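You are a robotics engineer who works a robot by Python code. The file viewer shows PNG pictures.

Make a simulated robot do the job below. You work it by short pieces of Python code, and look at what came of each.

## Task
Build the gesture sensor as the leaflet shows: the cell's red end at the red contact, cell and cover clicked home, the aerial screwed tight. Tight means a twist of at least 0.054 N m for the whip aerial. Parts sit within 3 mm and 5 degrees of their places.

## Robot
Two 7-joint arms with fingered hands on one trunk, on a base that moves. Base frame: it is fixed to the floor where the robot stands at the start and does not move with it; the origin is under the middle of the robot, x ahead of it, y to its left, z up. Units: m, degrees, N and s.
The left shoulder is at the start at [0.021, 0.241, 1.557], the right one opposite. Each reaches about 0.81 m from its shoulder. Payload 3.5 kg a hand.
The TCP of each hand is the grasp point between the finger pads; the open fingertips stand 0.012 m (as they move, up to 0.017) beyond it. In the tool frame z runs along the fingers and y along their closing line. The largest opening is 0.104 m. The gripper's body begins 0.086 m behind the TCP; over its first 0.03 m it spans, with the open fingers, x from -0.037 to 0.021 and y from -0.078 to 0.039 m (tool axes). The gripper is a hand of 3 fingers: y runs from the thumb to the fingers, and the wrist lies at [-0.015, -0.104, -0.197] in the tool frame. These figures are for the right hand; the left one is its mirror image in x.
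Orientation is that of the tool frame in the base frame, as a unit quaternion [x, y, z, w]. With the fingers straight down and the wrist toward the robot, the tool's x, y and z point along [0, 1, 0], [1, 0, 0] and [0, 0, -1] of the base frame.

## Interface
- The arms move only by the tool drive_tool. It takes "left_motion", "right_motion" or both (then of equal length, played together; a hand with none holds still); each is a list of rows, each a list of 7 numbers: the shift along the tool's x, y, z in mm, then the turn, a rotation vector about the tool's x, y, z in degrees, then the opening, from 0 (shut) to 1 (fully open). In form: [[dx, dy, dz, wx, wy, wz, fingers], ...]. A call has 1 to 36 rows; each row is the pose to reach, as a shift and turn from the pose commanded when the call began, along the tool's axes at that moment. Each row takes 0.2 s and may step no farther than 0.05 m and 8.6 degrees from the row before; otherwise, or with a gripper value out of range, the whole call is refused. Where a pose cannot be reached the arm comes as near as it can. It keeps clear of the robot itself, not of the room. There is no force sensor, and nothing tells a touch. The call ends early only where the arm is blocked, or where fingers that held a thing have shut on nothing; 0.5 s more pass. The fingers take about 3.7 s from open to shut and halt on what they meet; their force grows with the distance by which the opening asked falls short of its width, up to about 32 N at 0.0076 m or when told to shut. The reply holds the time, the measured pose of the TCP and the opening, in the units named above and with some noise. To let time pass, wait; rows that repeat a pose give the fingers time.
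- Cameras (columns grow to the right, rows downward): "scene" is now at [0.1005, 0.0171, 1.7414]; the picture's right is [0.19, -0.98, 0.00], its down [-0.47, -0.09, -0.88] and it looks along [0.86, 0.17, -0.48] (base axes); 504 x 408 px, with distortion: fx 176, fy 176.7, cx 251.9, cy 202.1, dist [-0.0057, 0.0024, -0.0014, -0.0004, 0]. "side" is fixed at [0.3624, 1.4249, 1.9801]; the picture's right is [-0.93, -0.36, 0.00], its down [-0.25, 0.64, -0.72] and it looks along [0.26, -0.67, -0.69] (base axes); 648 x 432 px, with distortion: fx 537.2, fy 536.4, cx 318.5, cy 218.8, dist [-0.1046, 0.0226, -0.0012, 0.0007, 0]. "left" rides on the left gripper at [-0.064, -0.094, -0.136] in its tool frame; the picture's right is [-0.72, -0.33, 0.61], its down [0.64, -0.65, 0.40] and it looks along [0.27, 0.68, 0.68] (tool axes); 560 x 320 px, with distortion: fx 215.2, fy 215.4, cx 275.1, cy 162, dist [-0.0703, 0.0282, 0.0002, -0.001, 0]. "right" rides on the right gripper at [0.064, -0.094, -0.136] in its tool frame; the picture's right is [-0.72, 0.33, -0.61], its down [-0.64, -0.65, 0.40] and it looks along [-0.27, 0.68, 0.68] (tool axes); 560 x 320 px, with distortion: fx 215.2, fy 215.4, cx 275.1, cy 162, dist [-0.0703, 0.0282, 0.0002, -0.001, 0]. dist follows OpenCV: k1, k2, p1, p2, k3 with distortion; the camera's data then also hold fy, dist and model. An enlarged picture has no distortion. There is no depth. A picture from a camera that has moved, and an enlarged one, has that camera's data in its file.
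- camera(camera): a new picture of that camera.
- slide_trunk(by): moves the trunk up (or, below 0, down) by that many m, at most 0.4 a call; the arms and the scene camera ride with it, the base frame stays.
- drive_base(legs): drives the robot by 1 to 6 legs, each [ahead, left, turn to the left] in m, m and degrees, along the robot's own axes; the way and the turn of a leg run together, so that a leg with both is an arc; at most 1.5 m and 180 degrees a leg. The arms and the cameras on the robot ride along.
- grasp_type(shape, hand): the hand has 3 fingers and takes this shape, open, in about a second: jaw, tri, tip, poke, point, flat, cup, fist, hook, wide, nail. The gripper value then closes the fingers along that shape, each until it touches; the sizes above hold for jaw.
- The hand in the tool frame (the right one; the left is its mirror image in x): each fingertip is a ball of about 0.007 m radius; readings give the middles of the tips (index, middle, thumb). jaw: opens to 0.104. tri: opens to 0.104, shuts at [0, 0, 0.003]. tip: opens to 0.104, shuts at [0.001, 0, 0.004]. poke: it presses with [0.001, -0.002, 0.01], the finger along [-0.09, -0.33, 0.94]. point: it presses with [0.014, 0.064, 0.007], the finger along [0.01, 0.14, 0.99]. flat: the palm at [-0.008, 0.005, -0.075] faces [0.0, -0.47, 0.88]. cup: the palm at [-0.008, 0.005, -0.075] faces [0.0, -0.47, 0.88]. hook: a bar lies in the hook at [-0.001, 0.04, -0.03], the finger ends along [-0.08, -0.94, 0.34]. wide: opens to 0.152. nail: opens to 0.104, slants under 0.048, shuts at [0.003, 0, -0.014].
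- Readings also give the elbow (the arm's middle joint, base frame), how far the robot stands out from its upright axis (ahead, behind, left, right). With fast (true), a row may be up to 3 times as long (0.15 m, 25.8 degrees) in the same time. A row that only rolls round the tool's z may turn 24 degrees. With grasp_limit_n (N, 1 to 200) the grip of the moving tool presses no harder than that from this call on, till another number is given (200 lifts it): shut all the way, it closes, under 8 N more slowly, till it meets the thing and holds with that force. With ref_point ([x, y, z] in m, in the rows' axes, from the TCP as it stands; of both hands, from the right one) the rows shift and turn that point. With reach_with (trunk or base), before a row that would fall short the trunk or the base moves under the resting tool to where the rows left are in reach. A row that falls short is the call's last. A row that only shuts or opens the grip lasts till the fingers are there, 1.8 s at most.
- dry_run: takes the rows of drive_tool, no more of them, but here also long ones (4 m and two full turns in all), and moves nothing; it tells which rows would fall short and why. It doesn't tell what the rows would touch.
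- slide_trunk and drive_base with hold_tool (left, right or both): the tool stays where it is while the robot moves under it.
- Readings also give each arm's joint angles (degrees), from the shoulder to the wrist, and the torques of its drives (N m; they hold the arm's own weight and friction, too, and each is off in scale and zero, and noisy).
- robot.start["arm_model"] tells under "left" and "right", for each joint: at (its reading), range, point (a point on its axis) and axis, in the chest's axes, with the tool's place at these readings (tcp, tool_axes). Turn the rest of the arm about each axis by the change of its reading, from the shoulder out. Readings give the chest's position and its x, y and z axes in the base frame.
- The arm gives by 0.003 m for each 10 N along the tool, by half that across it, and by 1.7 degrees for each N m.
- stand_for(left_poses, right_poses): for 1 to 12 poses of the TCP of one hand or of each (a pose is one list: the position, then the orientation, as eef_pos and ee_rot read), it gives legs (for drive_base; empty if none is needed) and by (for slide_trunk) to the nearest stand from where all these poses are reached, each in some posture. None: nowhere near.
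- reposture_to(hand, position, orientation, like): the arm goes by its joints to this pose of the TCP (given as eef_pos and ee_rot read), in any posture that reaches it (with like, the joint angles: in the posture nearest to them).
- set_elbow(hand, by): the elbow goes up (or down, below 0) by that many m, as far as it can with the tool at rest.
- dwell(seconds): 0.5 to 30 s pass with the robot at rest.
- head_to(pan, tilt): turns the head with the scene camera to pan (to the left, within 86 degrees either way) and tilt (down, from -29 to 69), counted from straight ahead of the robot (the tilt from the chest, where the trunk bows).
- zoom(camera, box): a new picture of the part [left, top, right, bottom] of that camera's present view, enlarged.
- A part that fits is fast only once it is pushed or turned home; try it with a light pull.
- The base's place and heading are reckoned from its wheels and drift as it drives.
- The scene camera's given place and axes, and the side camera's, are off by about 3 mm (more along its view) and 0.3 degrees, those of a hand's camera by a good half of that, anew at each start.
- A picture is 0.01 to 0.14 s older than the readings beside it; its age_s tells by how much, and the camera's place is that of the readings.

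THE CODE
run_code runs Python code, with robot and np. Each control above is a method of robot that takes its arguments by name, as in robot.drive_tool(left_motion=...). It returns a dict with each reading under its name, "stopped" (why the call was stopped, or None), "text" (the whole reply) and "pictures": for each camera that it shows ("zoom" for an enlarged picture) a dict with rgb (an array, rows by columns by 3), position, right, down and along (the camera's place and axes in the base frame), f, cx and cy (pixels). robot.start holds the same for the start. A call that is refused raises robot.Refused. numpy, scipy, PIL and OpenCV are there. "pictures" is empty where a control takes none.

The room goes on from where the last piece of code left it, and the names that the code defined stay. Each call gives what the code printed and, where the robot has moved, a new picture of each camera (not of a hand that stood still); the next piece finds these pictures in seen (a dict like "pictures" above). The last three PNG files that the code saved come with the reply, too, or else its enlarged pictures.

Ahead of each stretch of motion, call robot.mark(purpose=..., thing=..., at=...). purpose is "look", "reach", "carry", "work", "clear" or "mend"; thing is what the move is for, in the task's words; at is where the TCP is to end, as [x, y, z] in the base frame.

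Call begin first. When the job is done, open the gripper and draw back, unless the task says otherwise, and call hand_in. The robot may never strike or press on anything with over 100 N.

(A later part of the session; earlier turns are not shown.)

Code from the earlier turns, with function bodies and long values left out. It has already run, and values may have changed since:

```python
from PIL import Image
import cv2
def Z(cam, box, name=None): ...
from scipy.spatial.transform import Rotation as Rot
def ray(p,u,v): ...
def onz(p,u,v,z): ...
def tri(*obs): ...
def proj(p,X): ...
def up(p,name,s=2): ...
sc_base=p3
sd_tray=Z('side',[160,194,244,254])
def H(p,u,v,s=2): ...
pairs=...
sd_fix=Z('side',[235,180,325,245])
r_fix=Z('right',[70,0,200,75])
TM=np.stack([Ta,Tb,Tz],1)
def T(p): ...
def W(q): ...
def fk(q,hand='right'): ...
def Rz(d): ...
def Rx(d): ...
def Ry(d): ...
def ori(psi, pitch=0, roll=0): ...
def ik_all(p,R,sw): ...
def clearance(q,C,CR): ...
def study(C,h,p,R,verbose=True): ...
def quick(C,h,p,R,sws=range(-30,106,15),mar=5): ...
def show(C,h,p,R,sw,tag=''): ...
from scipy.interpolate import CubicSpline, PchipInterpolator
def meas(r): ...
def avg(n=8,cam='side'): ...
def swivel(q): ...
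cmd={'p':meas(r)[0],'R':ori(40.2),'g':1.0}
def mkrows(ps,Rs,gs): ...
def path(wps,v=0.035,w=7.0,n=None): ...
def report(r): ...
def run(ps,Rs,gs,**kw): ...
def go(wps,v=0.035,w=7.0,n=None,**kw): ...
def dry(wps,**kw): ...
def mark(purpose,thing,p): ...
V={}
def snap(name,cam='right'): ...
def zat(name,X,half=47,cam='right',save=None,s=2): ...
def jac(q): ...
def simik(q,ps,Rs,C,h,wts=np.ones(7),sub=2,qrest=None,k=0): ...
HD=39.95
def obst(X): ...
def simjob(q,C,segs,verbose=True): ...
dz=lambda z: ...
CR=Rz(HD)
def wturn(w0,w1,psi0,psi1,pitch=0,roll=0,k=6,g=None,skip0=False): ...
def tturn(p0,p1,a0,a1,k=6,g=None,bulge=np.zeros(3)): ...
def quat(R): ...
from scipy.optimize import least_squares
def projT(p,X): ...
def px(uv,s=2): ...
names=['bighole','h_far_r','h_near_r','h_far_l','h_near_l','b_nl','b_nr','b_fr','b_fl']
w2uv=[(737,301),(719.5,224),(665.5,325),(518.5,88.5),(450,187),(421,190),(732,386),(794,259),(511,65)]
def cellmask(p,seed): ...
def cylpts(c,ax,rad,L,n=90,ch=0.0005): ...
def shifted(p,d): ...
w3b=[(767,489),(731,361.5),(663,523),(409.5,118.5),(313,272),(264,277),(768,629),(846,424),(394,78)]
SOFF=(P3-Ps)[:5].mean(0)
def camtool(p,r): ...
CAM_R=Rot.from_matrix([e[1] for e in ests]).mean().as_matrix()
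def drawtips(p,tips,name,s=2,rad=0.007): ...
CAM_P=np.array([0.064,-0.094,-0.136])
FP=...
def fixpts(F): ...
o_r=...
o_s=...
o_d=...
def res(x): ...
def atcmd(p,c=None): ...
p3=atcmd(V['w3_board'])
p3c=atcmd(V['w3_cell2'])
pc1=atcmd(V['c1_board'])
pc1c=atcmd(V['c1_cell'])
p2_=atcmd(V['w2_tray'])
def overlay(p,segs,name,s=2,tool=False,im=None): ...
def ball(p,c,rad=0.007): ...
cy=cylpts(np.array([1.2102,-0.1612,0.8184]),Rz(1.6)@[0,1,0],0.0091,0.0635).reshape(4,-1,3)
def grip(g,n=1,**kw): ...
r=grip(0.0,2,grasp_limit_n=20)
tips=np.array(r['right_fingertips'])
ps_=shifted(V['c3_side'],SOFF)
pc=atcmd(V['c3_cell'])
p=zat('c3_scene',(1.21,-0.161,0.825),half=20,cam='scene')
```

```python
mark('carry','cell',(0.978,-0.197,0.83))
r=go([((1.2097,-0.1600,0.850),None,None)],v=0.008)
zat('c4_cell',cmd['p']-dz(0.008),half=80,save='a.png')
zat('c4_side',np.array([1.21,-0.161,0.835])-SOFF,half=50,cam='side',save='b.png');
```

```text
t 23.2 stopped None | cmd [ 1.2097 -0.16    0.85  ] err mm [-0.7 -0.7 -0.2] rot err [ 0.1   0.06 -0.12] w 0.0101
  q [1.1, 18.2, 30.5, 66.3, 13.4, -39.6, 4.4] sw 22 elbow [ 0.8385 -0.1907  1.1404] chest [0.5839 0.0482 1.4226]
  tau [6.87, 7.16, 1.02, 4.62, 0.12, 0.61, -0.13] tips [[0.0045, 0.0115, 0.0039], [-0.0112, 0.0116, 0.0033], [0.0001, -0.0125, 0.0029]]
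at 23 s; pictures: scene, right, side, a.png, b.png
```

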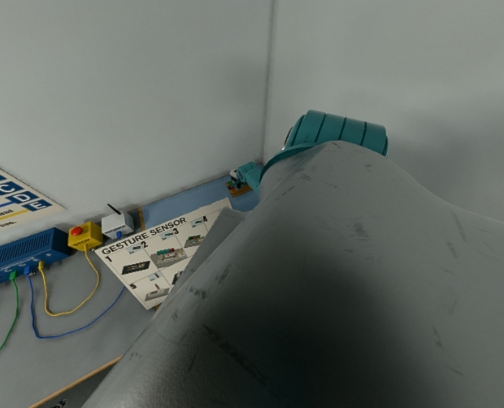

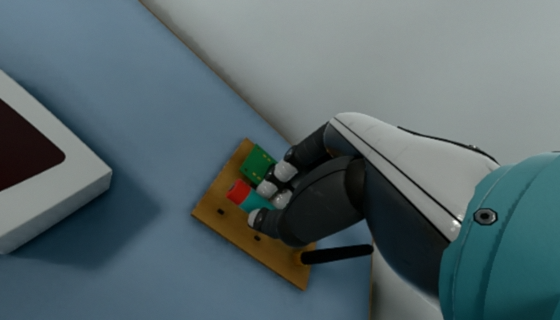

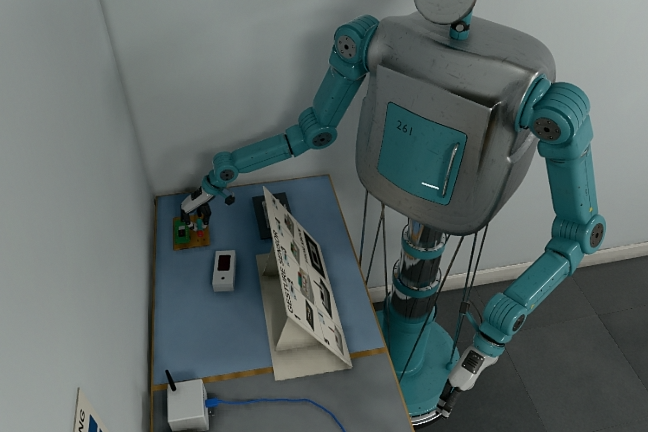

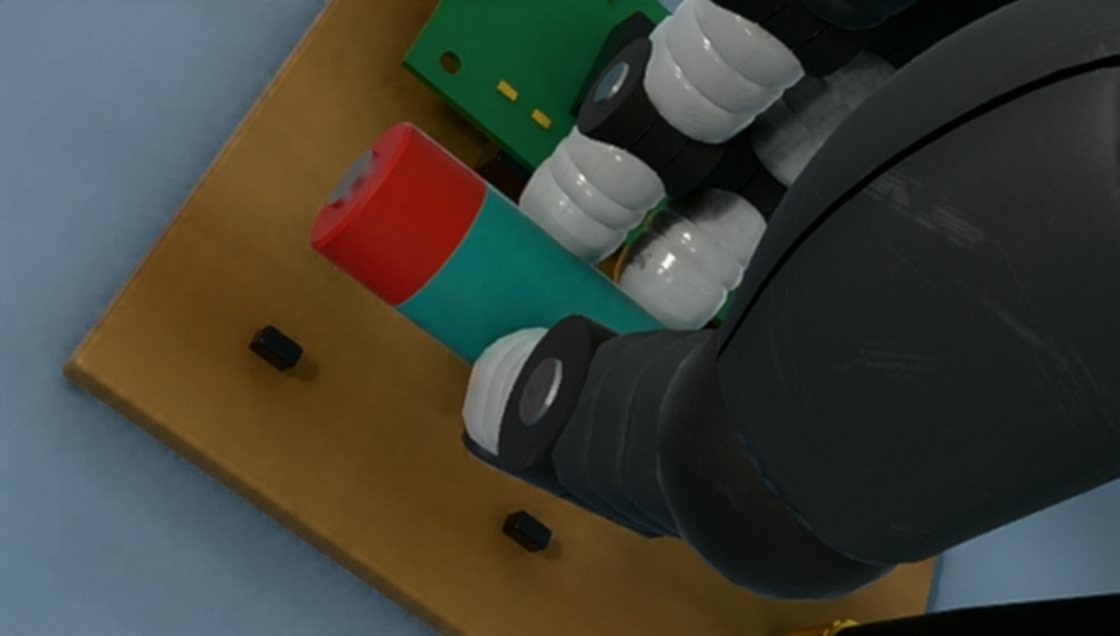

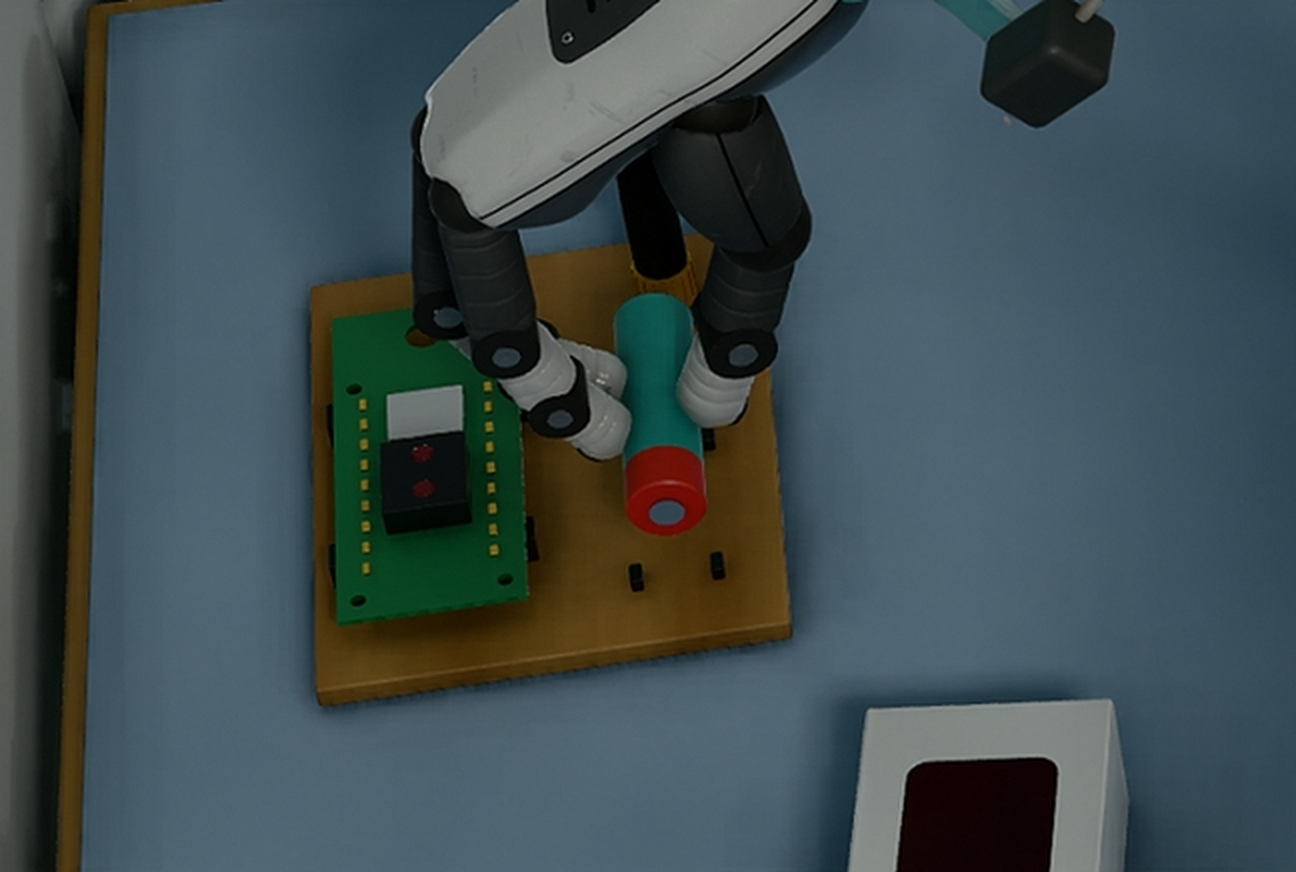

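```python
CH=np.array([0.5837,0.0482,1.4226])
def sim(wps,v=0.035,w=7.0,every=3):
    ps,Rs,gs=path(wps,v,w);qs=simik(r['right_joint angles'],ps,Rs,CH,HD)
    for i in list(range(0,len(qs)-1,every))+[len(qs)-1]:
        print(i,ps[i],np.round(qs[i]).astype(int),'sw %.0f'%swivel(qs[i]),np.round(clearance(qs[i],CH,Rz(HD)),3))
    print('min',np.min([clearance(q,CH,Rz(HD)) for q in qs],0))
print(CH+CR@fk(r['right_joint angles'])[0], r['chest axes'])
wps=tturn((1.2097,-0.158,0.868),(0.978,-0.197,0.878),(2,0,0),(181,0,0),k=8,bulge=[0.015,0.005,0.0])
sim(wps,w=7.5);dry(wps,w=7.5);
```

```text
[ 1.2174 -0.154   0.8567] [[0.3097, 0.9507, -0.0185], [-0.9508, 0.3098, 0.0], [0.0058, 0.0176, 0.9998]]
0 [ 1.2097 -0.1589  0.8641] [ -1  18  31  70  13 -42   5] sw 23 [0.148 0.086 0.096]
3 [ 1.2008 -0.1261  0.8691] [ -4  24  22  71  32 -41 -12] sw 35 [0.121 0.098 0.081]
6 [ 1.1776 -0.0928  0.8702] [ -6  31  13  71  53 -42 -35] sw 47 [0.097 0.13  0.071]
9 [ 1.1431 -0.0721  0.8715] [ -6  35   7  71  69 -48 -58] sw 53 [0.085 0.178 0.079]
12 [ 1.1019 -0.0694  0.8727] [ -7  37   4  72  79 -57 -78] sw 58 [0.075 0.211 0.072]
15 [ 1.0597 -0.0791  0.8739] [ -8  40   0  73  83 -67 -95] sw 64 [0.065 0.215 0.027]
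18 [ 1.022  -0.1047  0.8751] [ -10   44   -4   75   84  -76 -111] sw 70 [0.053 0.22  0.045]
21 [ 0.9939 -0.141   0.8764] [ -11   48   -9   77   83  -83 -126] sw 78 [0.041 0.228 0.055]
24 [ 0.9799 -0.1824  0.8776] [ -12   52  -14   79   79  -88 -141] sw 85 [0.03  0.236 0.101]
26 [ 0.978 -0.197  0.878] [ -13   53  -16   80   77  -88 -146] sw 88 [0.027 0.239 0.107]
min [0.0269 0.0863 0.0254]
every row is in reach
right fingertips at the last pose, as now bent (base frame): [[0.927, 0.341, 0.874], [0.918, 0.354, 0.874], [0.945, 0.358, 0.875]]
at 23 s; pictures: scene, side
```

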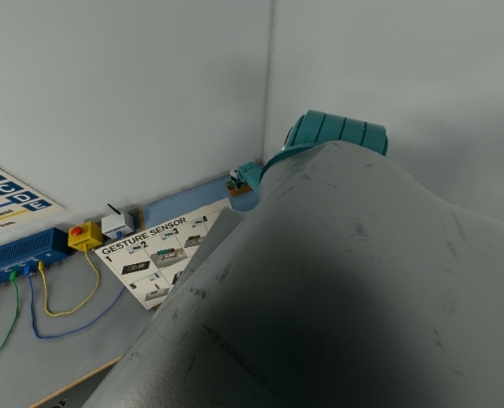

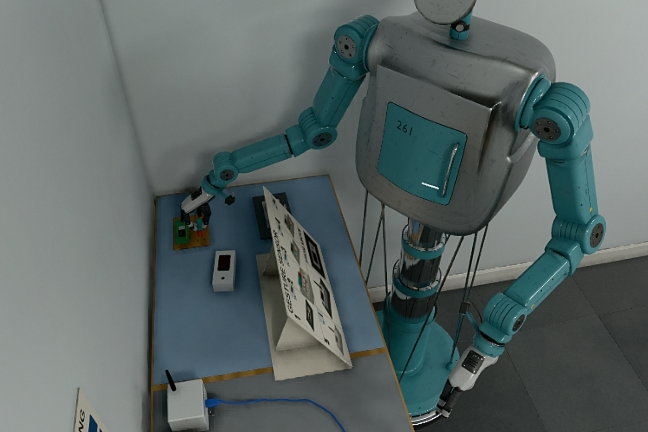

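```python
ps,Rs,gs=path(wps,w=7.5)
r=run(ps[:22],Rs[:22],gs[:22])
snap('t1');zat('t1_fix',(0.977,-0.205,0.82),half=95,save='a.png');
```

```text
t 28.0 stopped None | cmd [ 0.9939 -0.141   0.8764] err mm [0.3 0.6 0.3] rot err [ 0.2  -0.3   0.23] w 0.0101
  q [-10.7, 47.7, -8.5, 77.5, 83.0, -83.1, -126.0] sw 76 elbow [ 0.8836 -0.2996  1.2153] chest [0.5839 0.0482 1.4226]
  tau [4.28, 9.28, 2.62, 1.66, 0.71, -0.5, -0.09] tips [[0.0045, 0.0115, 0.0039], [-0.0112, 0.0116, 0.0033], [0.0001, -0.0125, 0.0029]]
at 28 s; pictures: scene, right, side, a.png
```

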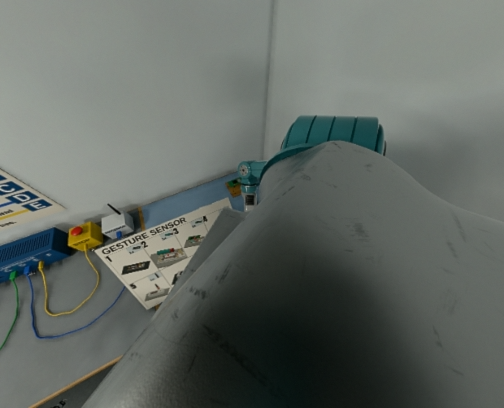

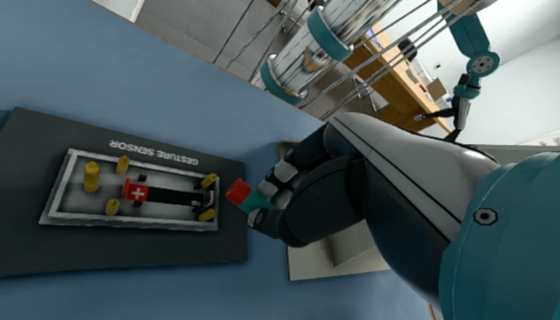

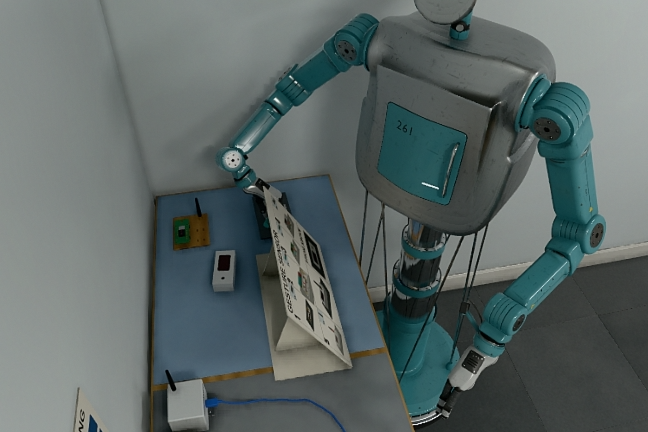

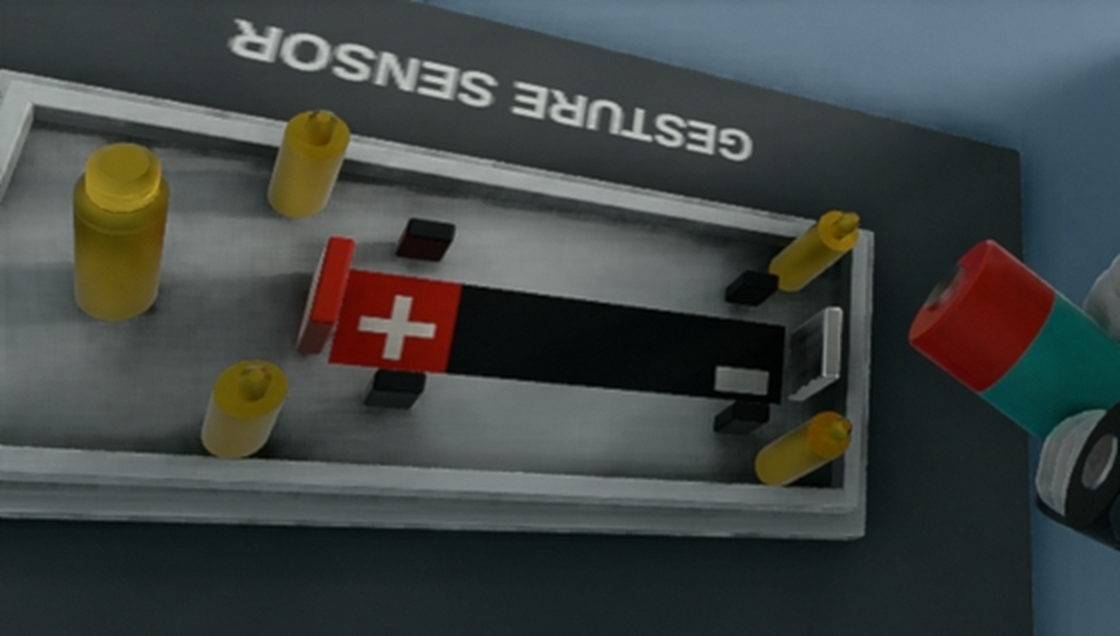

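```python
def zb(name,box,save=None,cam='right',s=2):
    p=Z(cam,box);p['cmd']=dict(cmd);V[name]=p
    if save: up(p,save,s)
    return p
zb('t1_a',[25,140,185,232],'a.png');zb('t1_b',[140,166,258,234],'b.png');zb('t1_c',[80,152,192,216],'c.png');zb('t1_cell',[205,168,299,222]);
```

```text
at 28 s; pictures: a.png, b.png, c.png
```

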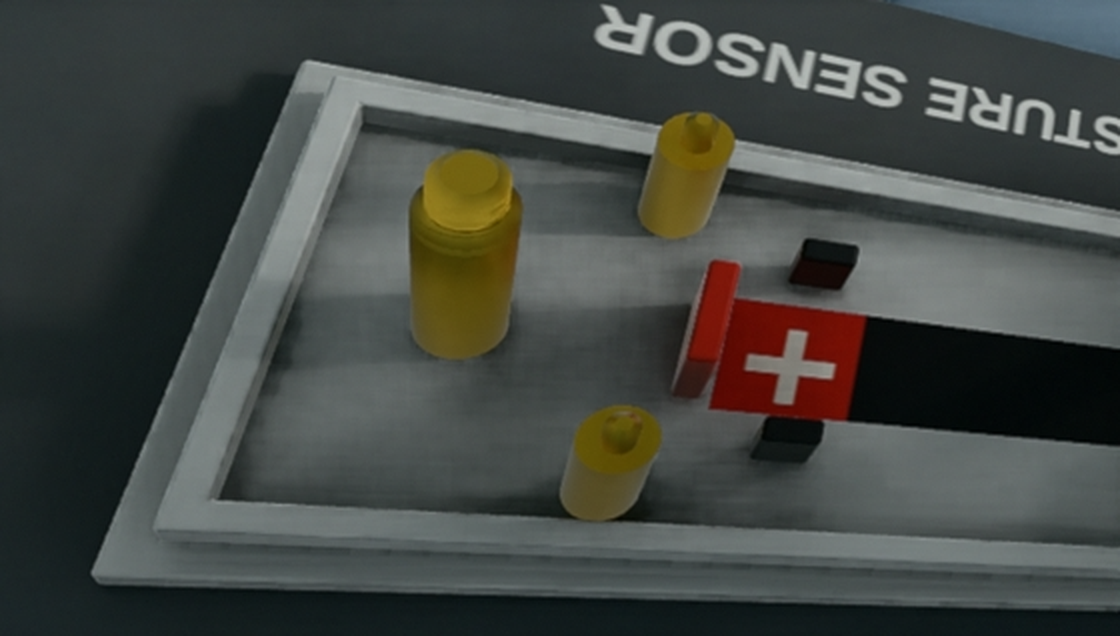

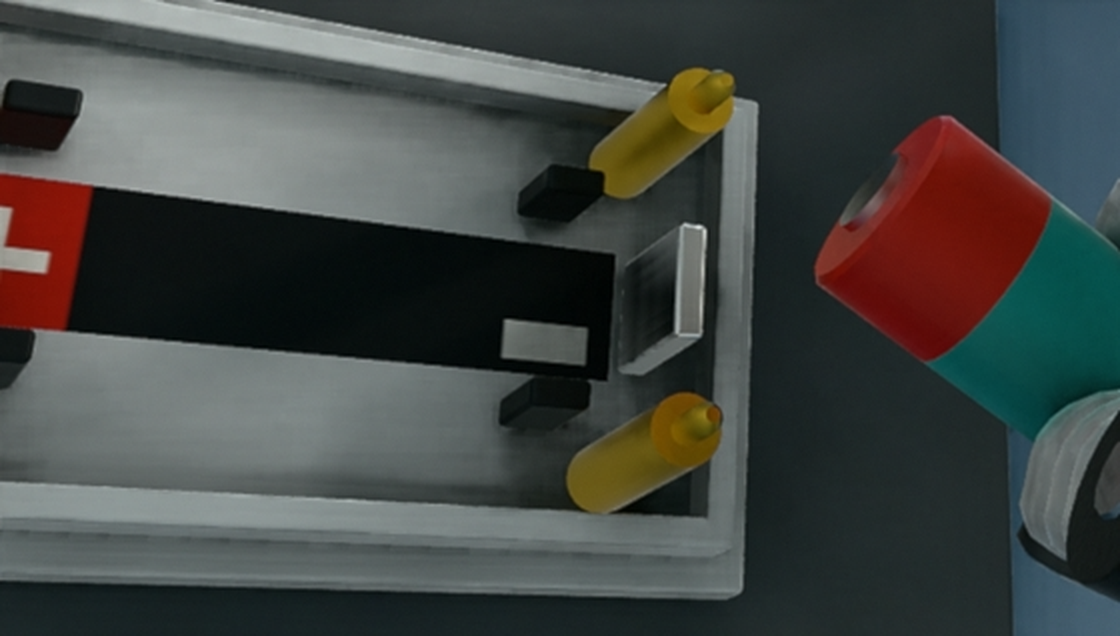

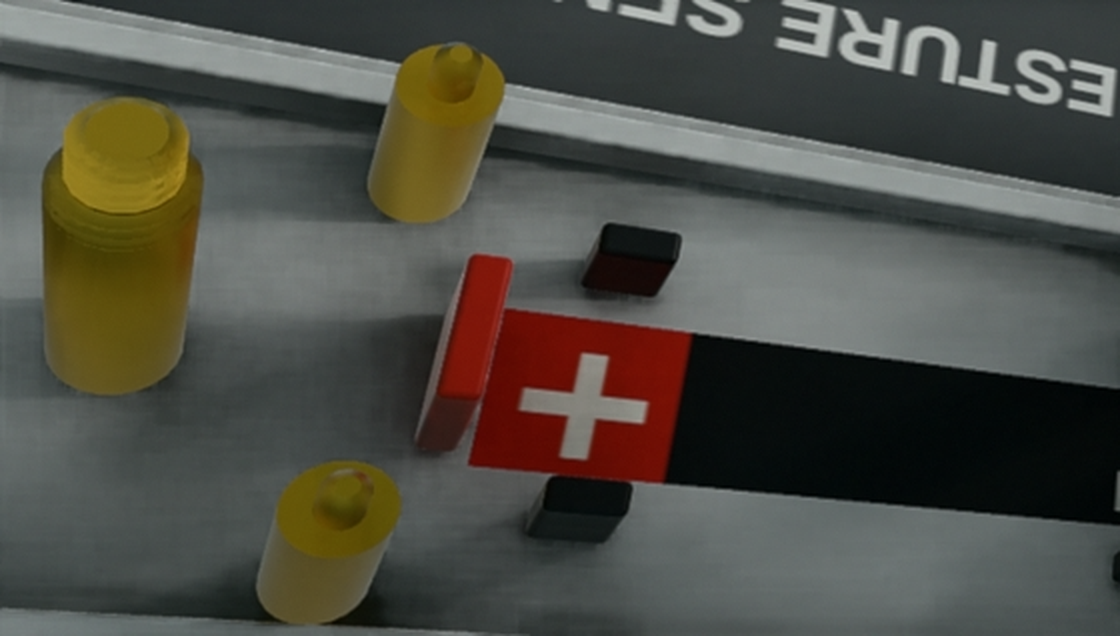

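```python
FP.update(zfl=-0.021,sx=0.007,syl=0.036,syr=-0.027,syb=-0.014,cyr=-0.029,cyl=0.038,cx=0.006,zc=-0.008,ct=0.0012,kx=0.0095,kyl=0.028,kyr=-0.019,zk=-0.014)
_fp0=fixpts
def fixpts(F):
    d=_fp0(F)
    for a,sa in (('f',1),('n',-1)):
        for b in 'lrb': d['st_'+a+b]=np.array([sa*F['sx'],F['sy'+b],F['zfl']])
        for b,sb in (('l',1),('r',-1)):
            d['co_'+a+b]=np.array([sa*F['cx'],F['cy'+b]+sb*F['ct'],F['zc']]);d['ci_'+a+b]=np.array([sa*F['cx'],F['cy'+b]-sb*F['ct'],F['zc']])
            d['k_'+a+b]=np.array([sa*F['kx'],F['ky'+b],F['zk']]);d['pb_'+a+b]=np.array([sa*F['hx'],sb*F['hy'],F['zfl']])
    d['studb']=np.array([0,F['ys'],F['zfl']])
    return d
FP['hx']=0.0170;FP['hy']=0.0361
OBS={'r0':[(r_fix,dict(o_r,st_nb=(600,301),st_fb=(606,274)),2,0.5)],'sc0':[(sc_base,o_s,1,0.7)],'sd0':[(sd_fix,o_d,2,0.7)],
't1':[(atcmd(V['t1_a']),{'sh_nr':(698,141),'sh_fr':(617,439),'stud':(469,174),'studsh':(466,209),'ro_nr':(332,76),'ri_nr':(360,102),'ro_fr':(155,528),'ri_fr':(212,499),'fl_nr':(302,60),'fl_fr':(91,573)},2,1),
(atcmd(V['t1_c']),{'sh_nr':(450,84),'sh_fr':(339,509),'pin_nr':(460,52),'pin_fr':(346,485),'stud':(128,135),'st_fr':(469,465),'st_nb':(692,334),'st_fb':(666,483),'co_nr':(470,255),'ci_nr':(514,259),'co_fr':(440,397),'ci_fr':(484,400),'k_nr':(641,243),'k_fr':(587,495),'pb_nr':(417,184),'pb_fr':(312,579),'studb':(114,339)},2,0.7),
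(atcmd(V['t1_b']),{'sh_nl':(701,100),'sh_fl':(686,429),'pin_nl':(724,83),'pin_fl':(712,414),'st_nl':(615,254),'st_fl':(608,381),'ci_nl':(681,223),'co_nl':(708,226),'ci_fl':(675,335),'co_fl':(703,338),'k_nl':(577,180),'k_fl':(559,393),'ri_fl':(708,517),'ro_fl':(731,549),'fl_fl':(744,592),'fl_nl':(759,102),'pb_nl':(620,167),'pb_fl':(600,479)},2,0.8)]}
def fitmodel(OBS,FP):
    keys=[k for k in FP if k not in('hy',)];nv=len(OBS)
    def res(x):
        F=dict(FP);F.update(zip(keys,x[6*nv:]));d=fixpts(F);out=[]
        for i,vs in enumerate(OBS.values()):
            R=Rot.from_rotvec(x[6*i+3:6*i+6],degrees=True).as_matrix()
            for p,o,s_,wt in vs:
                X=np.array([d[k] for k in o])@R.T+x[6*i:6*i+3]
                out.append(wt*(projT(p,X)-px(list(o.values()),s_)).ravel())
            out.append(x[6*i+3:6*i+5]/0.3)
        return np.concatenate(out)
    s=least_squares(res,np.r_[[0.978,-0.2,0.835,0,0,1]*nv,[FP[k] for k in keys]],x_scale='jac',loss='soft_l1')
    F=dict(FP);F.update(zip(keys,s.x[6*nv:]))
    for i,k in enumerate(OBS): print(k,s.x[6*i:6*i+6])
    print(np.std(s.fun),{k:round(float(v)*1000,1) for k,v in F.items()})
    return F,{k:s.x[6*i:6*i+6] for i,k in enumerate(OBS)}
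FP,POSE=fitmodel(OBS,FP)
up(V['t1_cell'],'a.png')
```

```text
r0 [ 0.9753 -0.2124  0.8346 -0.1184  0.0923  2.3631]
sc0 [ 0.9779 -0.2155  0.8397  0.0538  0.0543  1.9312]
sd0 [ 0.9737 -0.217   0.8391  0.046   0.0113  2.1108]
t1 [ 0.9783 -0.2067  0.8337 -0.4271  0.2342  2.7299]
0.47557474959944174 {'hx': 17.0, 'hy': 36.1, 'zpin': 5.9, 'ys': -52.1, 'zs': 21.0, 'zss': 12.7, 'rox': 24.4, 'royl': 48.7, 'royr': -68.5, 'zr': -16.4, 'rt': 2.9, 'fx': 27.8, 'zf': -21.0, 'zp': -25.8, 'px_': 55.4, 'pyl': 87.8, 'pyr': -107.1, 'zfl': -21.0, 'sx': 6.9, 'syl': 36.2, 'syr': -27.8, 'syb': -13.6, 'cyr': -30.3, 'cyl': 38.8, 'cx': 5.9, 'zc': -6.5, 'ct': 1.5, 'kx': 11.2, 'kyl': 28.1, 'kyr': -20.0, 'zk': -12.0}
at 28 s; pictures: a.png
```

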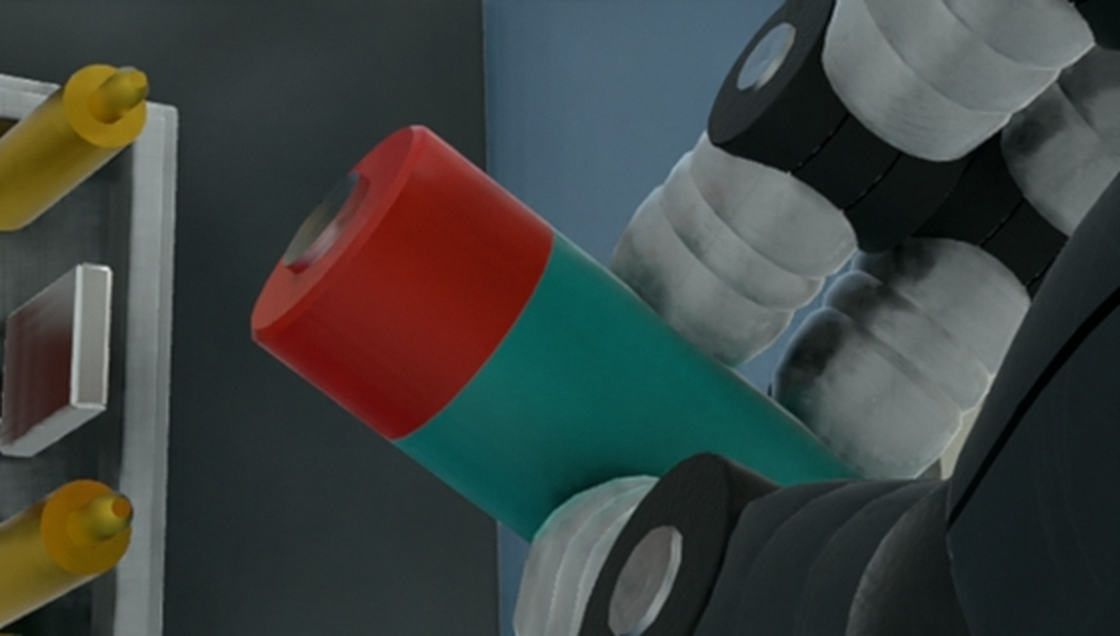

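```python
from scipy.ndimage import map_coordinates, gaussian_filter1d
def edge_find(p,uv,nrm,rng=3.0):
    """subpixel edge along normals; returns points and strength"""
    t=np.arange(-rng-1.5,rng+1.51,0.1);pts=uv[:,None,:]+t[None,:,None]*nrm[:,None,:]
    img=p['rgb'].astype(float)
    prof=np.stack([map_coordinates(img[...,c],[pts[...,1],pts[...,0]],order=1,mode='nearest') for c in range(3)],-1)
    g=np.linalg.norm(gaussian_filter1d(prof,7,axis=1,order=1),axis=-1)*10;g[:,np.abs(t)>rng]=0
    i=g.argmax(1);return uv+t[i][:,None]*nrm,g.max(1)
def edge_line(p,a,b,n=25,rng=3.0,s=2):
    a=px(a,s);b=px(b,s);uv=a+(b-a)*np.linspace(0,1,n)[:,None];d=(b-a)/np.linalg.norm(b-a)
    return edge_find(p,uv,np.tile([-d[1],d[0]],(n,1)),rng)[0]
def edge_poly(p,pts,n=25,rng=3.0,s=2):
    P=px(pts,s);t=np.r_[0,np.cumsum(np.linalg.norm(np.diff(P,axis=0),axis=1))];cs=CubicSpline(t,P);u=np.linspace(0,t[-1],n);d=cs(u,1);d/=np.linalg.norm(d,axis=1)[:,None]
    return edge_find(p,cs(u),np.c_[-d[:,1],d[:,0]],rng)[0]
def raysT(p,uv):
    x=(uv[:,0]-p['cx'])/p['f'];y=(uv[:,1]-p['cy'])/p['f']
    d=x[:,None]*p['right']+y[:,None]*p['down']+p['along'];d/=np.linalg.norm(d,axis=1)[:,None]
    return T(p['position']),d@TM
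def r_sil(p,uv,c,ax,rad):
    o,d=raysT(p,uv);n=np.cross(d,ax);n/=np.linalg.norm(n,axis=1)[:,None]
    return (np.abs(n@(c-o))-rad)*p['f']/np.linalg.norm(c-o)
def circ(c,ax,rad,n=361):
    u=np.cross(ax,[0.3,0.1,1] if abs(ax[2])<0.9 else [1,0,0]);u/=np.linalg.norm(u);v=np.cross(ax,u);t=np.linspace(0,2*np.pi,n)[:,None]
    return c+rad*(np.cos(t)*u+np.sin(t)*v)
def r_curve(p,uv,X):
    q=projT(p,X);a=q[:-1];d=q[1:]-a;L=np.linalg.norm(d,axis=1);d=d/L[:,None]
    i=np.linalg.norm(uv[:,None]-(a+d*L[:,None]/2)[None],axis=2).argmin(1);e=uv-a[i]
    return e[:,0]*d[i,1]-e[:,1]*d[i,0]
# board model (fixture frame, top face z=0)
BM={'bighole':(0,-0.0521),'h_far_r':(0.017,-0.0361),'h_near_r':(-0.017,-0.0361),'h_far_l':(0.017,0.0361),'h_near_l':(-0.017,0.0361),'b_nl':(-0.022,0.0418),'b_nr':(-0.022,-0.0618),'b_fr':(0.022,-0.0618),'b_fl':(0.022,0.0418)}
def pnp(views,x0,tilt=0.2):
    def res(x):
        R=Rot.from_rotvec(x[3:],degrees=True).as_matrix()
        return np.concatenate([(projT(p,np.array(X)@R.T+x[:3])-px(uv)).ravel() for p,X,uv in views]+[x[3:5]/tilt*0.4])
    s=least_squares(res,x0,x_scale='jac',loss='soft_l1');return s.x,np.std(s.fun)
BX=np.array([[*BM[k],0] for k in names])
x3,e3=pnp([(p3,BX,w3b)],[1.265,-0.17,0.82,0,0,1]);print(x3,e3)
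x2,e2=pnp([(p2_,BX,w2uv)],[1.265,-0.17,0.82,0,0,1]);print(x2,e2)
Ps=np.array([T(onz(*H(sd_tray,*pairs[k][1]),0.8215)) for k in names]);sdo=x3[:3]-Ps[1:5].mean(0);print(sdo)
psd=shifted(sd_tray,sdo)
E=[(psd,np.vstack([edge_line(psd,(577,480),(584,600)),edge_line(psd,(663,470),(672,600))])),(p3c,np.vstack([edge_line(p3c,(490,183),(820,402)),edge_line(p3c,(390,323),(730,541))]))]
band=edge_poly(p3c,[(472,190),(452,228),(425,267),(392,303)]);tail=edge_poly(p3c,[(838,440),(828,472),(800,515),(768,547)])
def res(x):
    ax=Rz(x[3])@[0,1,0]
    return np.concatenate([r_sil(E[0][0],E[0][1],x[:3],Rz(x[6])@[0,1,0],x[4]),r_sil(*E[1],x[:3],ax,x[4]),r_curve(p3c,band,circ(x[:3],ax,x[4])),r_curve(p3c,tail,circ(x[:3]-ax*x[5],ax,x[4]))])
s=least_squares(res,[1.212,-0.143,0.814,1,0.009,0.049,1],x_scale='jac',loss='soft_l1');print(s.x*[1,1,1,1,1000,1000,1],np.std(s.fun),s.fun[:50].mean(),s.fun[50:100].mean())
RC=s.x[4]
def fit_cell_hand(p):
    q=atcmd(p,{'p':np.zeros(3),'R':np.eye(3)})
    sil=np.vstack([edge_line(q,(435,136),(840,465),50,4),edge_line(q,(268,349),(520,528),35,4)])
    band=edge_poly(q,[(552,250),(535,300),(500,355),(455,405),(410,434)],rng=4);end=edge_poly(q,[(400,130),(370,152),(325,202),(280,265),(256,310)],rng=4)
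    def res(x):
        ax=Rz(x[3])@Ry(x[4])@[1,0,0]
        return np.concatenate([r_sil(q,sil,x[:3],ax,RC),r_curve(q,band,circ(x[:3],ax,RC)),r_curve(q,end,circ(x[:3]+ax*x[5],ax,RC-0.0006))])
    s=least_squares(res,[0.016,0,0.009,0,0,0.014],x_scale='jac',loss='soft_l1',f_scale=0.3);x=s.x;ax=Rz(x[3])@Ry(x[4])@[1,0,0]
    print('band centre',x[:3]*1000,'yaw,tilt',x[3:5],'band',x[5]*1000,np.std(s.fun))
    return x[:3]+ax*(x[5]-0.032),ax
cc,cax=fit_cell_hand(V['t1_cell']);print(cc,cax)
```

```text
[ 1.2675 -0.173   0.8159 -0.1235 -0.0475  1.4825] 0.6629122743557907
[ 1.2684 -0.1729  0.8163 -0.1147  0.1354  1.4223] 0.5208643144676373
[ 0.0062  0.0134 -0.0056]
[ 1.2118 -0.1434  0.8141  1.4457  9.2165 58.1662  0.9293] 1.2335007325489933 -0.06846923786506846 0.019699536751772793
band centre [17.3872 -0.0844 11.0548] yaw,tilt [-1.0026  0.449 ] band 11.882726474949688 0.8233163885245814
[-0.0027  0.0003  0.0112] [ 0.9998 -0.0175 -0.0078]
at 28 s; pictures: none, as the robot has not moved
```

```python
def arc(p,c,ax,rad,front=True,span=100,n=200):
    u=T(p['position'])-c;u-=u@ax*ax;u/=np.linalg.norm(u);u=u if front else -u;v=np.cross(ax,u);t=np.radians(np.linspace(-span,span,n))[:,None]
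    return c+rad*(np.cos(t)*u+np.sin(t)*v)
endw=edge_poly(p3c,[(372,120),(358,135),(300,208),(286,232)],n=30)[[0,1,2,3,4,5,24,25,26,27,28,29]]
def res(x):
    ax=Rz(x[3])@[0,1,0]
    return np.concatenate([r_sil(E[0][0],E[0][1],x[:3],Rz(x[6])@[0,1,0],x[4]),r_sil(*E[1],x[:3],ax,x[4]),r_curve(p3c,band,arc(p3c,x[:3],ax,x[4])),r_curve(p3c,tail,arc(p3c,x[:3]-ax*x[5],ax,x[4]-0.0006)),r_curve(p3c,endw,arc(p3c,x[:3]+ax*x[7],ax,x[4]-0.0006,False))])
s=least_squares(res,[1.212,-0.143,0.814,1,0.009,0.049,1,0.014],x_scale='jac',loss='soft_l1',f_scale=0.3);print(s.x*[1,1,1,1,1000,1000,1,1000],np.std(s.fun));print(np.round(s.fun,1))
RC=s.x[4]
def fit_cell_hand(p,RC,show=None):
    q=atcmd(p,{'p':np.zeros(3),'R':np.eye(3)})
    sil=np.vstack([edge_line(q,(565,242),(840,465),50,4),edge_line(q,(405,447),(520,528),35,4)]);silr=np.vstack([edge_line(q,(435,136),(545,224),20,4),edge_line(q,(268,349),(385,434),20,4)])
    band=edge_poly(q,[(552,250),(535,300),(500,355),(455,405),(410,434)],rng=4);end=edge_poly(q,[(400,130),(370,152),(325,202),(280,265),(256,310)],rng=4)
    def res(x):
        ax=Rz(x[3])@Ry(x[4])@[1,0,0]
        return np.concatenate([r_sil(q,sil,x[:3],ax,RC),r_sil(q,silr,x[:3],ax,RC+x[6]),r_curve(q,band,arc(q,x[:3],ax,RC+x[6])),r_curve(q,end,arc(q,x[:3]+ax*x[5],ax,RC-0.0006,False))])
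    s=least_squares(res,[0.016,0,0.009,0,0,0.014,0],x_scale='jac',loss='soft_l1',f_scale=0.3);x=s.x;ax=Rz(x[3])@Ry(x[4])@[1,0,0]
    print('band centre',x[:3]*1000,'yaw,tilt',x[3:5],'band',x[5:]*1000,np.std(s.fun))
    if show: overlay(q,[circ(x[:3],ax,RC),circ(x[:3]+ax*x[5],ax,RC-0.0006)],show)
    return x[:3]+ax*(x[5]-0.032),ax
cc,cax=fit_cell_hand(V['t1_cell'],RC,'a.png');print(cc,cax)
```

```text
[ 1.2118 -0.1434  0.8141  1.4689  9.2155 52.0927  0.9334 12.1324] 0.15798479281867095
[-0.4 -0.3 -0.2 -0.2 -0.1  0.1 -0.  -0.   0.1  0.1 -0.  -0.3 -0.3  0.   0.   0.  -0.1 -0.1 -0.2  0.   0.   0.1 -0.1  0.1  0.1 -0.3 -0.1 -0.  -0.
 -0.1 -0.2  0.   0.  -0.1 -0.1  0.   0.  -0.3 -0.3  0.  -0.1 -0.2 -0.3  0.   0.1  0.  -0.1  0.   0.1  0.  -0.  -0.1  0.1  0.   0.1  0.1  0.1  0.
 -0.  -0.1 -0.  -0.1  0.   0.4 -0.  -0.2  0.3  0.1 -0.  -0.   0.  -0.  -0.1 -0.   0.   0.2  0.   0.1  0.1  0.1 -0.1  0.2  0.1  0.1  0.1  0.1  0.1
  0.1  0.1 -0.   0.2 -0.1 -0.  -0.  -0.1 -0.1 -0.  -0.1  0.1 -0.  -0.2 -0.  -0.  -0.1 -0.1 -0.1 -0.1  0.   0.  -0.1  0.1  0.   0.1  0.1  0.  -0.1
 -0.  -0.   0.   0.1  0.  -0.   0.1  0.1  0.1 -0.4 -0.7 -0.5 -0.1 -0.  -0.   0.1  0.1  0.2 -0.3  0.1  0.1  0.2  0.3  0.2  0.3  0.3 -0.   0.1  0.3
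  0.1 -0.3 -0.4 -0.2 -0.5  0.   0.1  0.  -0.1  0.1  0.2 -0.1 -0.1 -0.2 -0.  -0.  -0. ]
band centre [17.186   0.2754 11.5672] yaw,tilt [-0.6674  0.0976] band [12.0052  0.127 ] 0.7191097292289097
[-0.0028  0.0005  0.0116] [ 0.9999 -0.0116 -0.0017]
at 28 s; pictures: a.png
```

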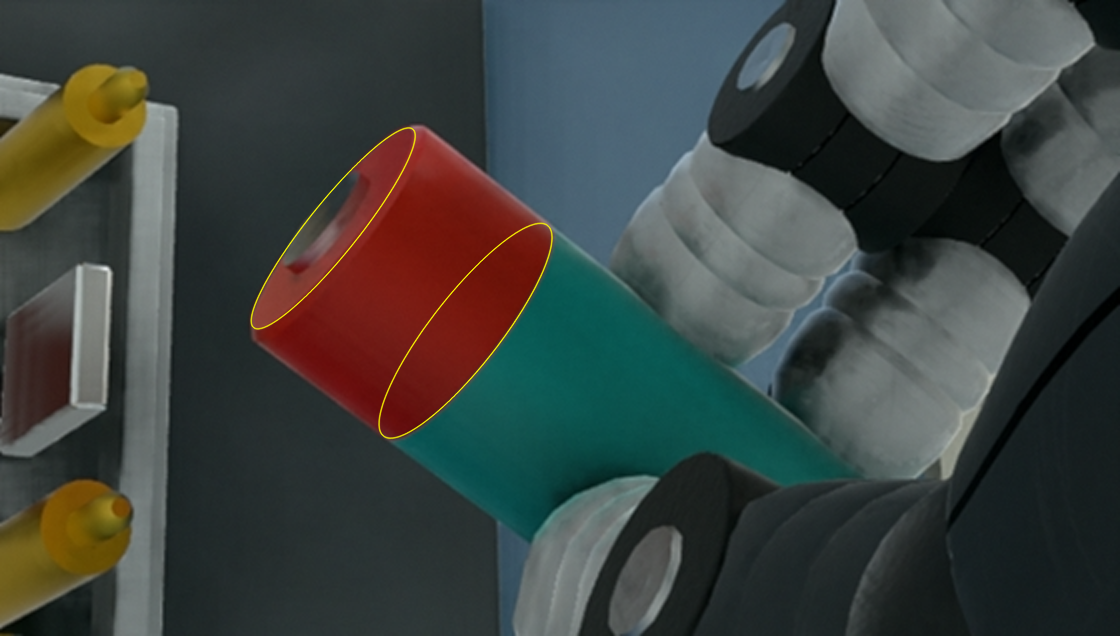

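```python
Rt=ori(182.0);fx=POSE['t1'][:3]
seat=fx+Rz(2.65)@[0,0.0044,-0.0118];tcp=seat-Rt@cc;print(tcp)
mark('carry','cell',tcp)
r=go([((0.981,-0.184,0.874),ori(172),None),(tcp+dz(0.034),Rt,None),(tcp+dz(0.0195),Rt,None)],v=0.014)
snap('t2')
zat('t2_a',fx+Rz(2.65)@[0,-0.042,-0.008],half=80,save='a.png');zat('t2_b',fx+Rz(2.65)@[0.008,0.0,-0.012],half=80,save='b.png');zb('t2_cell',[205,168,299,222],'c.png');
```

```text
[ 0.9787 -0.2051  0.8335]
t 30.0 stopped None | cmd [ 0.9787 -0.2051  0.853 ] err mm [ 1.1  0.7 -0.3] rot err [-0.21  0.14 -0.05] w 0.0095
  q [-8.6, 50.6, -18.4, 72.7, 74.8, -87.3, -151.4] sw 86 elbow [ 0.8952 -0.2977  1.2202] chest [0.5839 0.0482 1.4226]
  tau [4.25, 9.01, 2.65, 1.43, 0.4, -0.52, -0.08] tips [[0.0072, 0.0108, 0.0045], [-0.0104, 0.0125, 0.0044], [-0.0006, -0.014, 0.0024]]
at 30 s; pictures: scene, right, side, a.png, b.png, c.png
```

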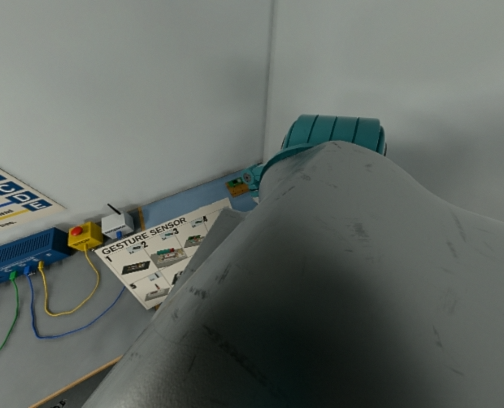

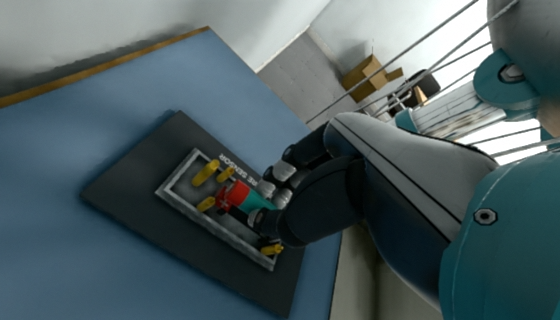

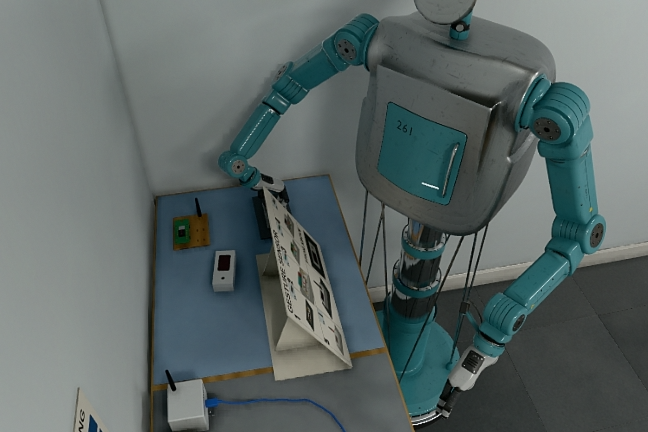

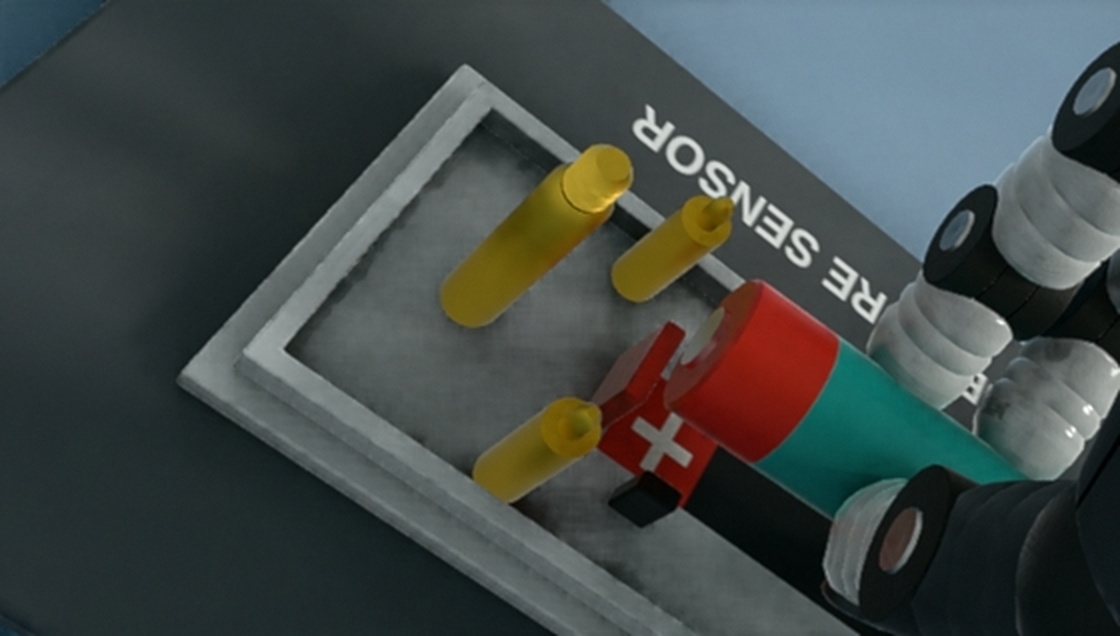

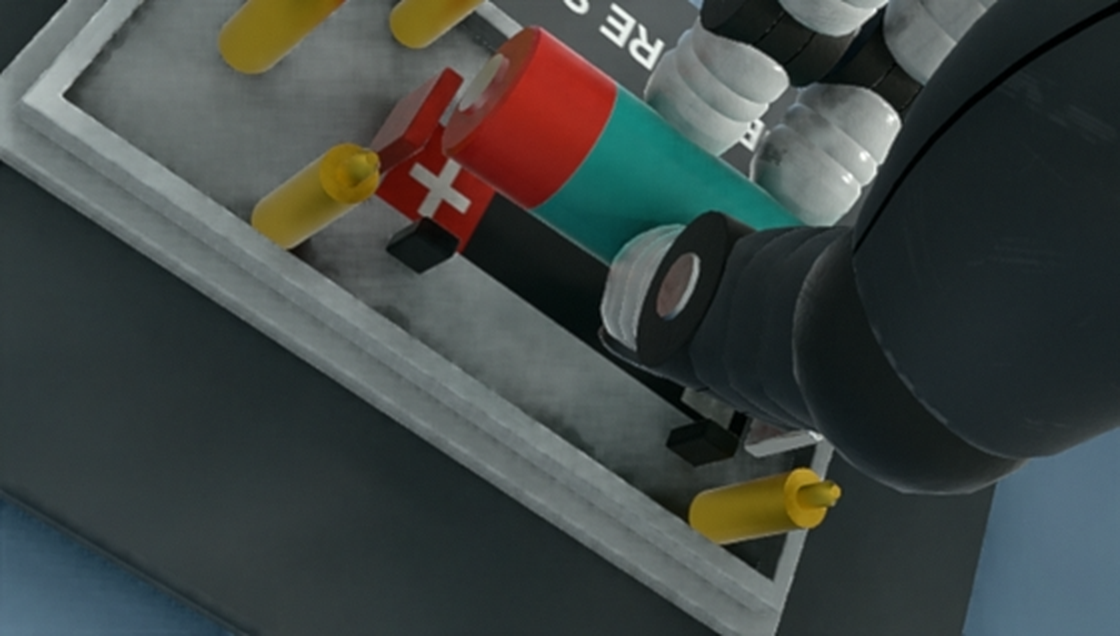

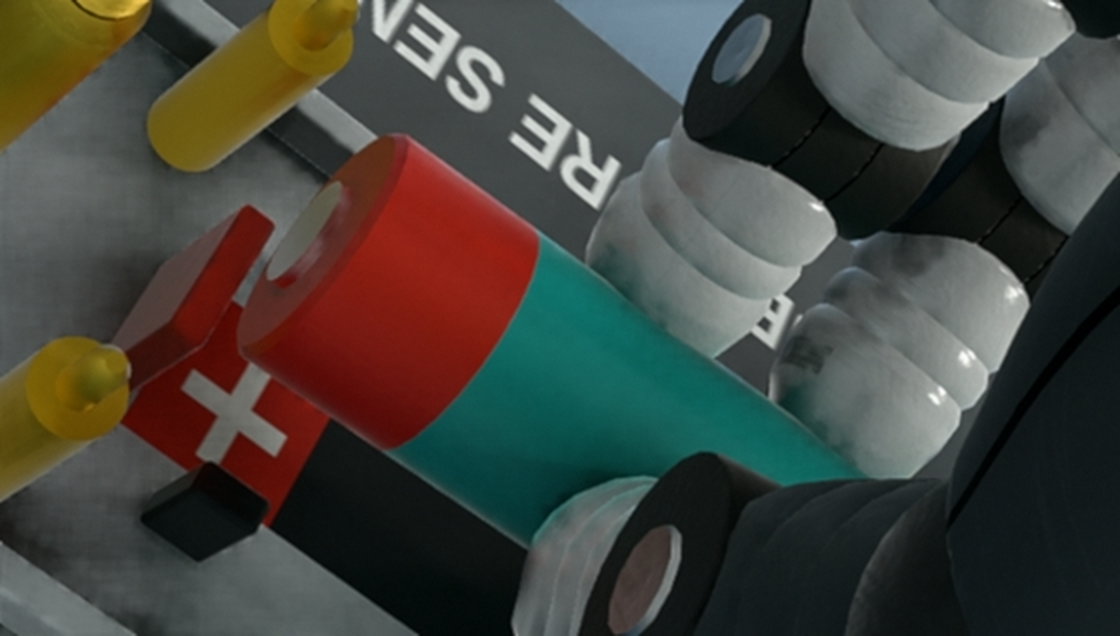

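```python
OBS['t2']=[(atcmd(V['t2_a']),{'fl_nr':(464,63),'fl_fr':(176,381),'ro_fr':(242,354),'ri_fr':(284,349),'ri_nr':(492,107),'stud':(607,167),'sh_nr':(706,221),'sh_fr':(571,428),'pin_nr':(725,205),'pin_fr':(591,413),'studb':(472,296),'pb_nr':(636,276),'co_nr':(671,321),'ci_nr':(687,333),'st_fb':(684,506),'st_fr':(597,448),'k_fr':(658,492)},2,1),
(atcmd(V['t2_b']),{'sh_fl':(806,498),'pin_fl':(837,493),'pb_fl':(712,515),'ri_fl':(773,581),'k_fl':(717,440),'sh_fr':(350,174),'st_fb':(462,253)},2,1),
(atcmd(V['t2_cell']),{'sh_fr':(77,389),'sh_nr':(310,34),'co_nr':(247,204),'ci_nr':(276,226),'ci_fr':(201,345),'co_fr':(172,322),'st_fb':(271,526),'st_fr':(122,424),'pb_nr':(190,128)},2,0.7)]
FP,POSE=fitmodel(OBS,FP)
def fit_cell(p,sils,silrs,bandp,endp,show=None):
    q=atcmd(p,{'p':np.zeros(3),'R':np.eye(3)})
    sil=np.vstack([edge_line(q,*a,40,2.5) for a in sils]);silr=np.vstack([edge_line(q,*a,20,2.5) for a in silrs])
    band=edge_poly(q,bandp,rng=3);end=edge_poly(q,endp,n=10,rng=2.5)
    def res(x):
        ax=Rz(x[3])@Ry(x[4])@[1,0,0]
        return np.concatenate([r_sil(q,sil,x[:3],ax,RC),r_sil(q,silr,x[:3],ax,RC+0.00012),r_curve(q,band,arc(q,x[:3],ax,RC+0.00012)),r_curve(q,end,arc(q,x[:3]+ax*0.01205,ax,RC-0.0006,False))])
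    s=least_squares(res,[0.017,0,0.011,0,0],x_scale='jac',loss='soft_l1',f_scale=0.3);x=s.x;ax=Rz(x[3])@Ry(x[4])@[1,0,0]
    print('band centre',x[:3]*1000,'yaw,tilt',x[3:5],np.std(s.fun))
    if show: overlay(q,[circ(x[:3],ax,RC),circ(x[:3]+ax*0.01205,ax,RC-0.0006)],show)
    return x[:3]-ax*0.02,ax
cc,cax=fit_cell(V['t2_cell'],[((550,241),(840,462)),((398,459),(520,541))],[((420,144),(530,225)),((252,363),(380,445))],[(538,255),(522,305),(487,362),(445,410),(402,443)],[(385,137),(365,149),(335,177)],'a.png');print(cc,cax)
def relfix(pose,pt,ax=None):
    Rf=Rot.from_rotvec(pose[3:],degrees=True).as_matrix();X=Rf.T@(cmd['p']+cmd['R']@pt-pose[:3])
    return X*1000 if ax is None else (X*1000,np.degrees(Rf.T@cmd['R']@ax))
print(relfix(POSE['t2'],cc,cax))
```

```text
r0 [ 0.9755 -0.2124  0.8344 -0.1227  0.1014  2.3582]
sc0 [ 0.9783 -0.2156  0.8394  0.0444  0.0685  1.9325]
sd0 [ 0.9736 -0.2182  0.8381  0.0307  0.0125  2.1187]
t1 [ 0.9783 -0.2067  0.8337 -0.4565  0.1912  2.7321]
t2 [ 0.9779 -0.2055  0.8338  0.0261  0.1338  3.2016]
0.5815097598110708 {'hx': 17.0, 'hy': 36.1, 'zpin': 5.8, 'ys': -52.2, 'zs': 20.7, 'zss': 12.6, 'rox': 24.4, 'royl': 48.7, 'royr': -68.5, 'zr': -16.3, 'rt': 3.0, 'fx': 27.9, 'zf': -21.3, 'zp': -25.9, 'px_': 55.5, 'pyl': 87.9, 'pyr': -107.2, 'zfl': -20.8, 'sx': 6.9, 'syl': 36.1, 'syr': -27.8, 'syb': -13.7, 'cyr': -30.3, 'cyl': 38.7, 'cx': 5.8, 'zc': -6.4, 'ct': 1.4, 'kx': 11.2, 'kyl': 28.2, 'kyr': -20.0, 'zk': -12.3}
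band centre [17.7955 -0.929  11.2873] yaw,tilt [-3.2485  0.5555] 0.5125624016853529
[-0.0022  0.0002  0.0115] [ 0.9983 -0.0567 -0.0097]
(array([0.7125, 2.5848, 7.74  ]), array([  2.045 , -57.2562,   0.59  ]))
at 30 s; pictures: a.png
```

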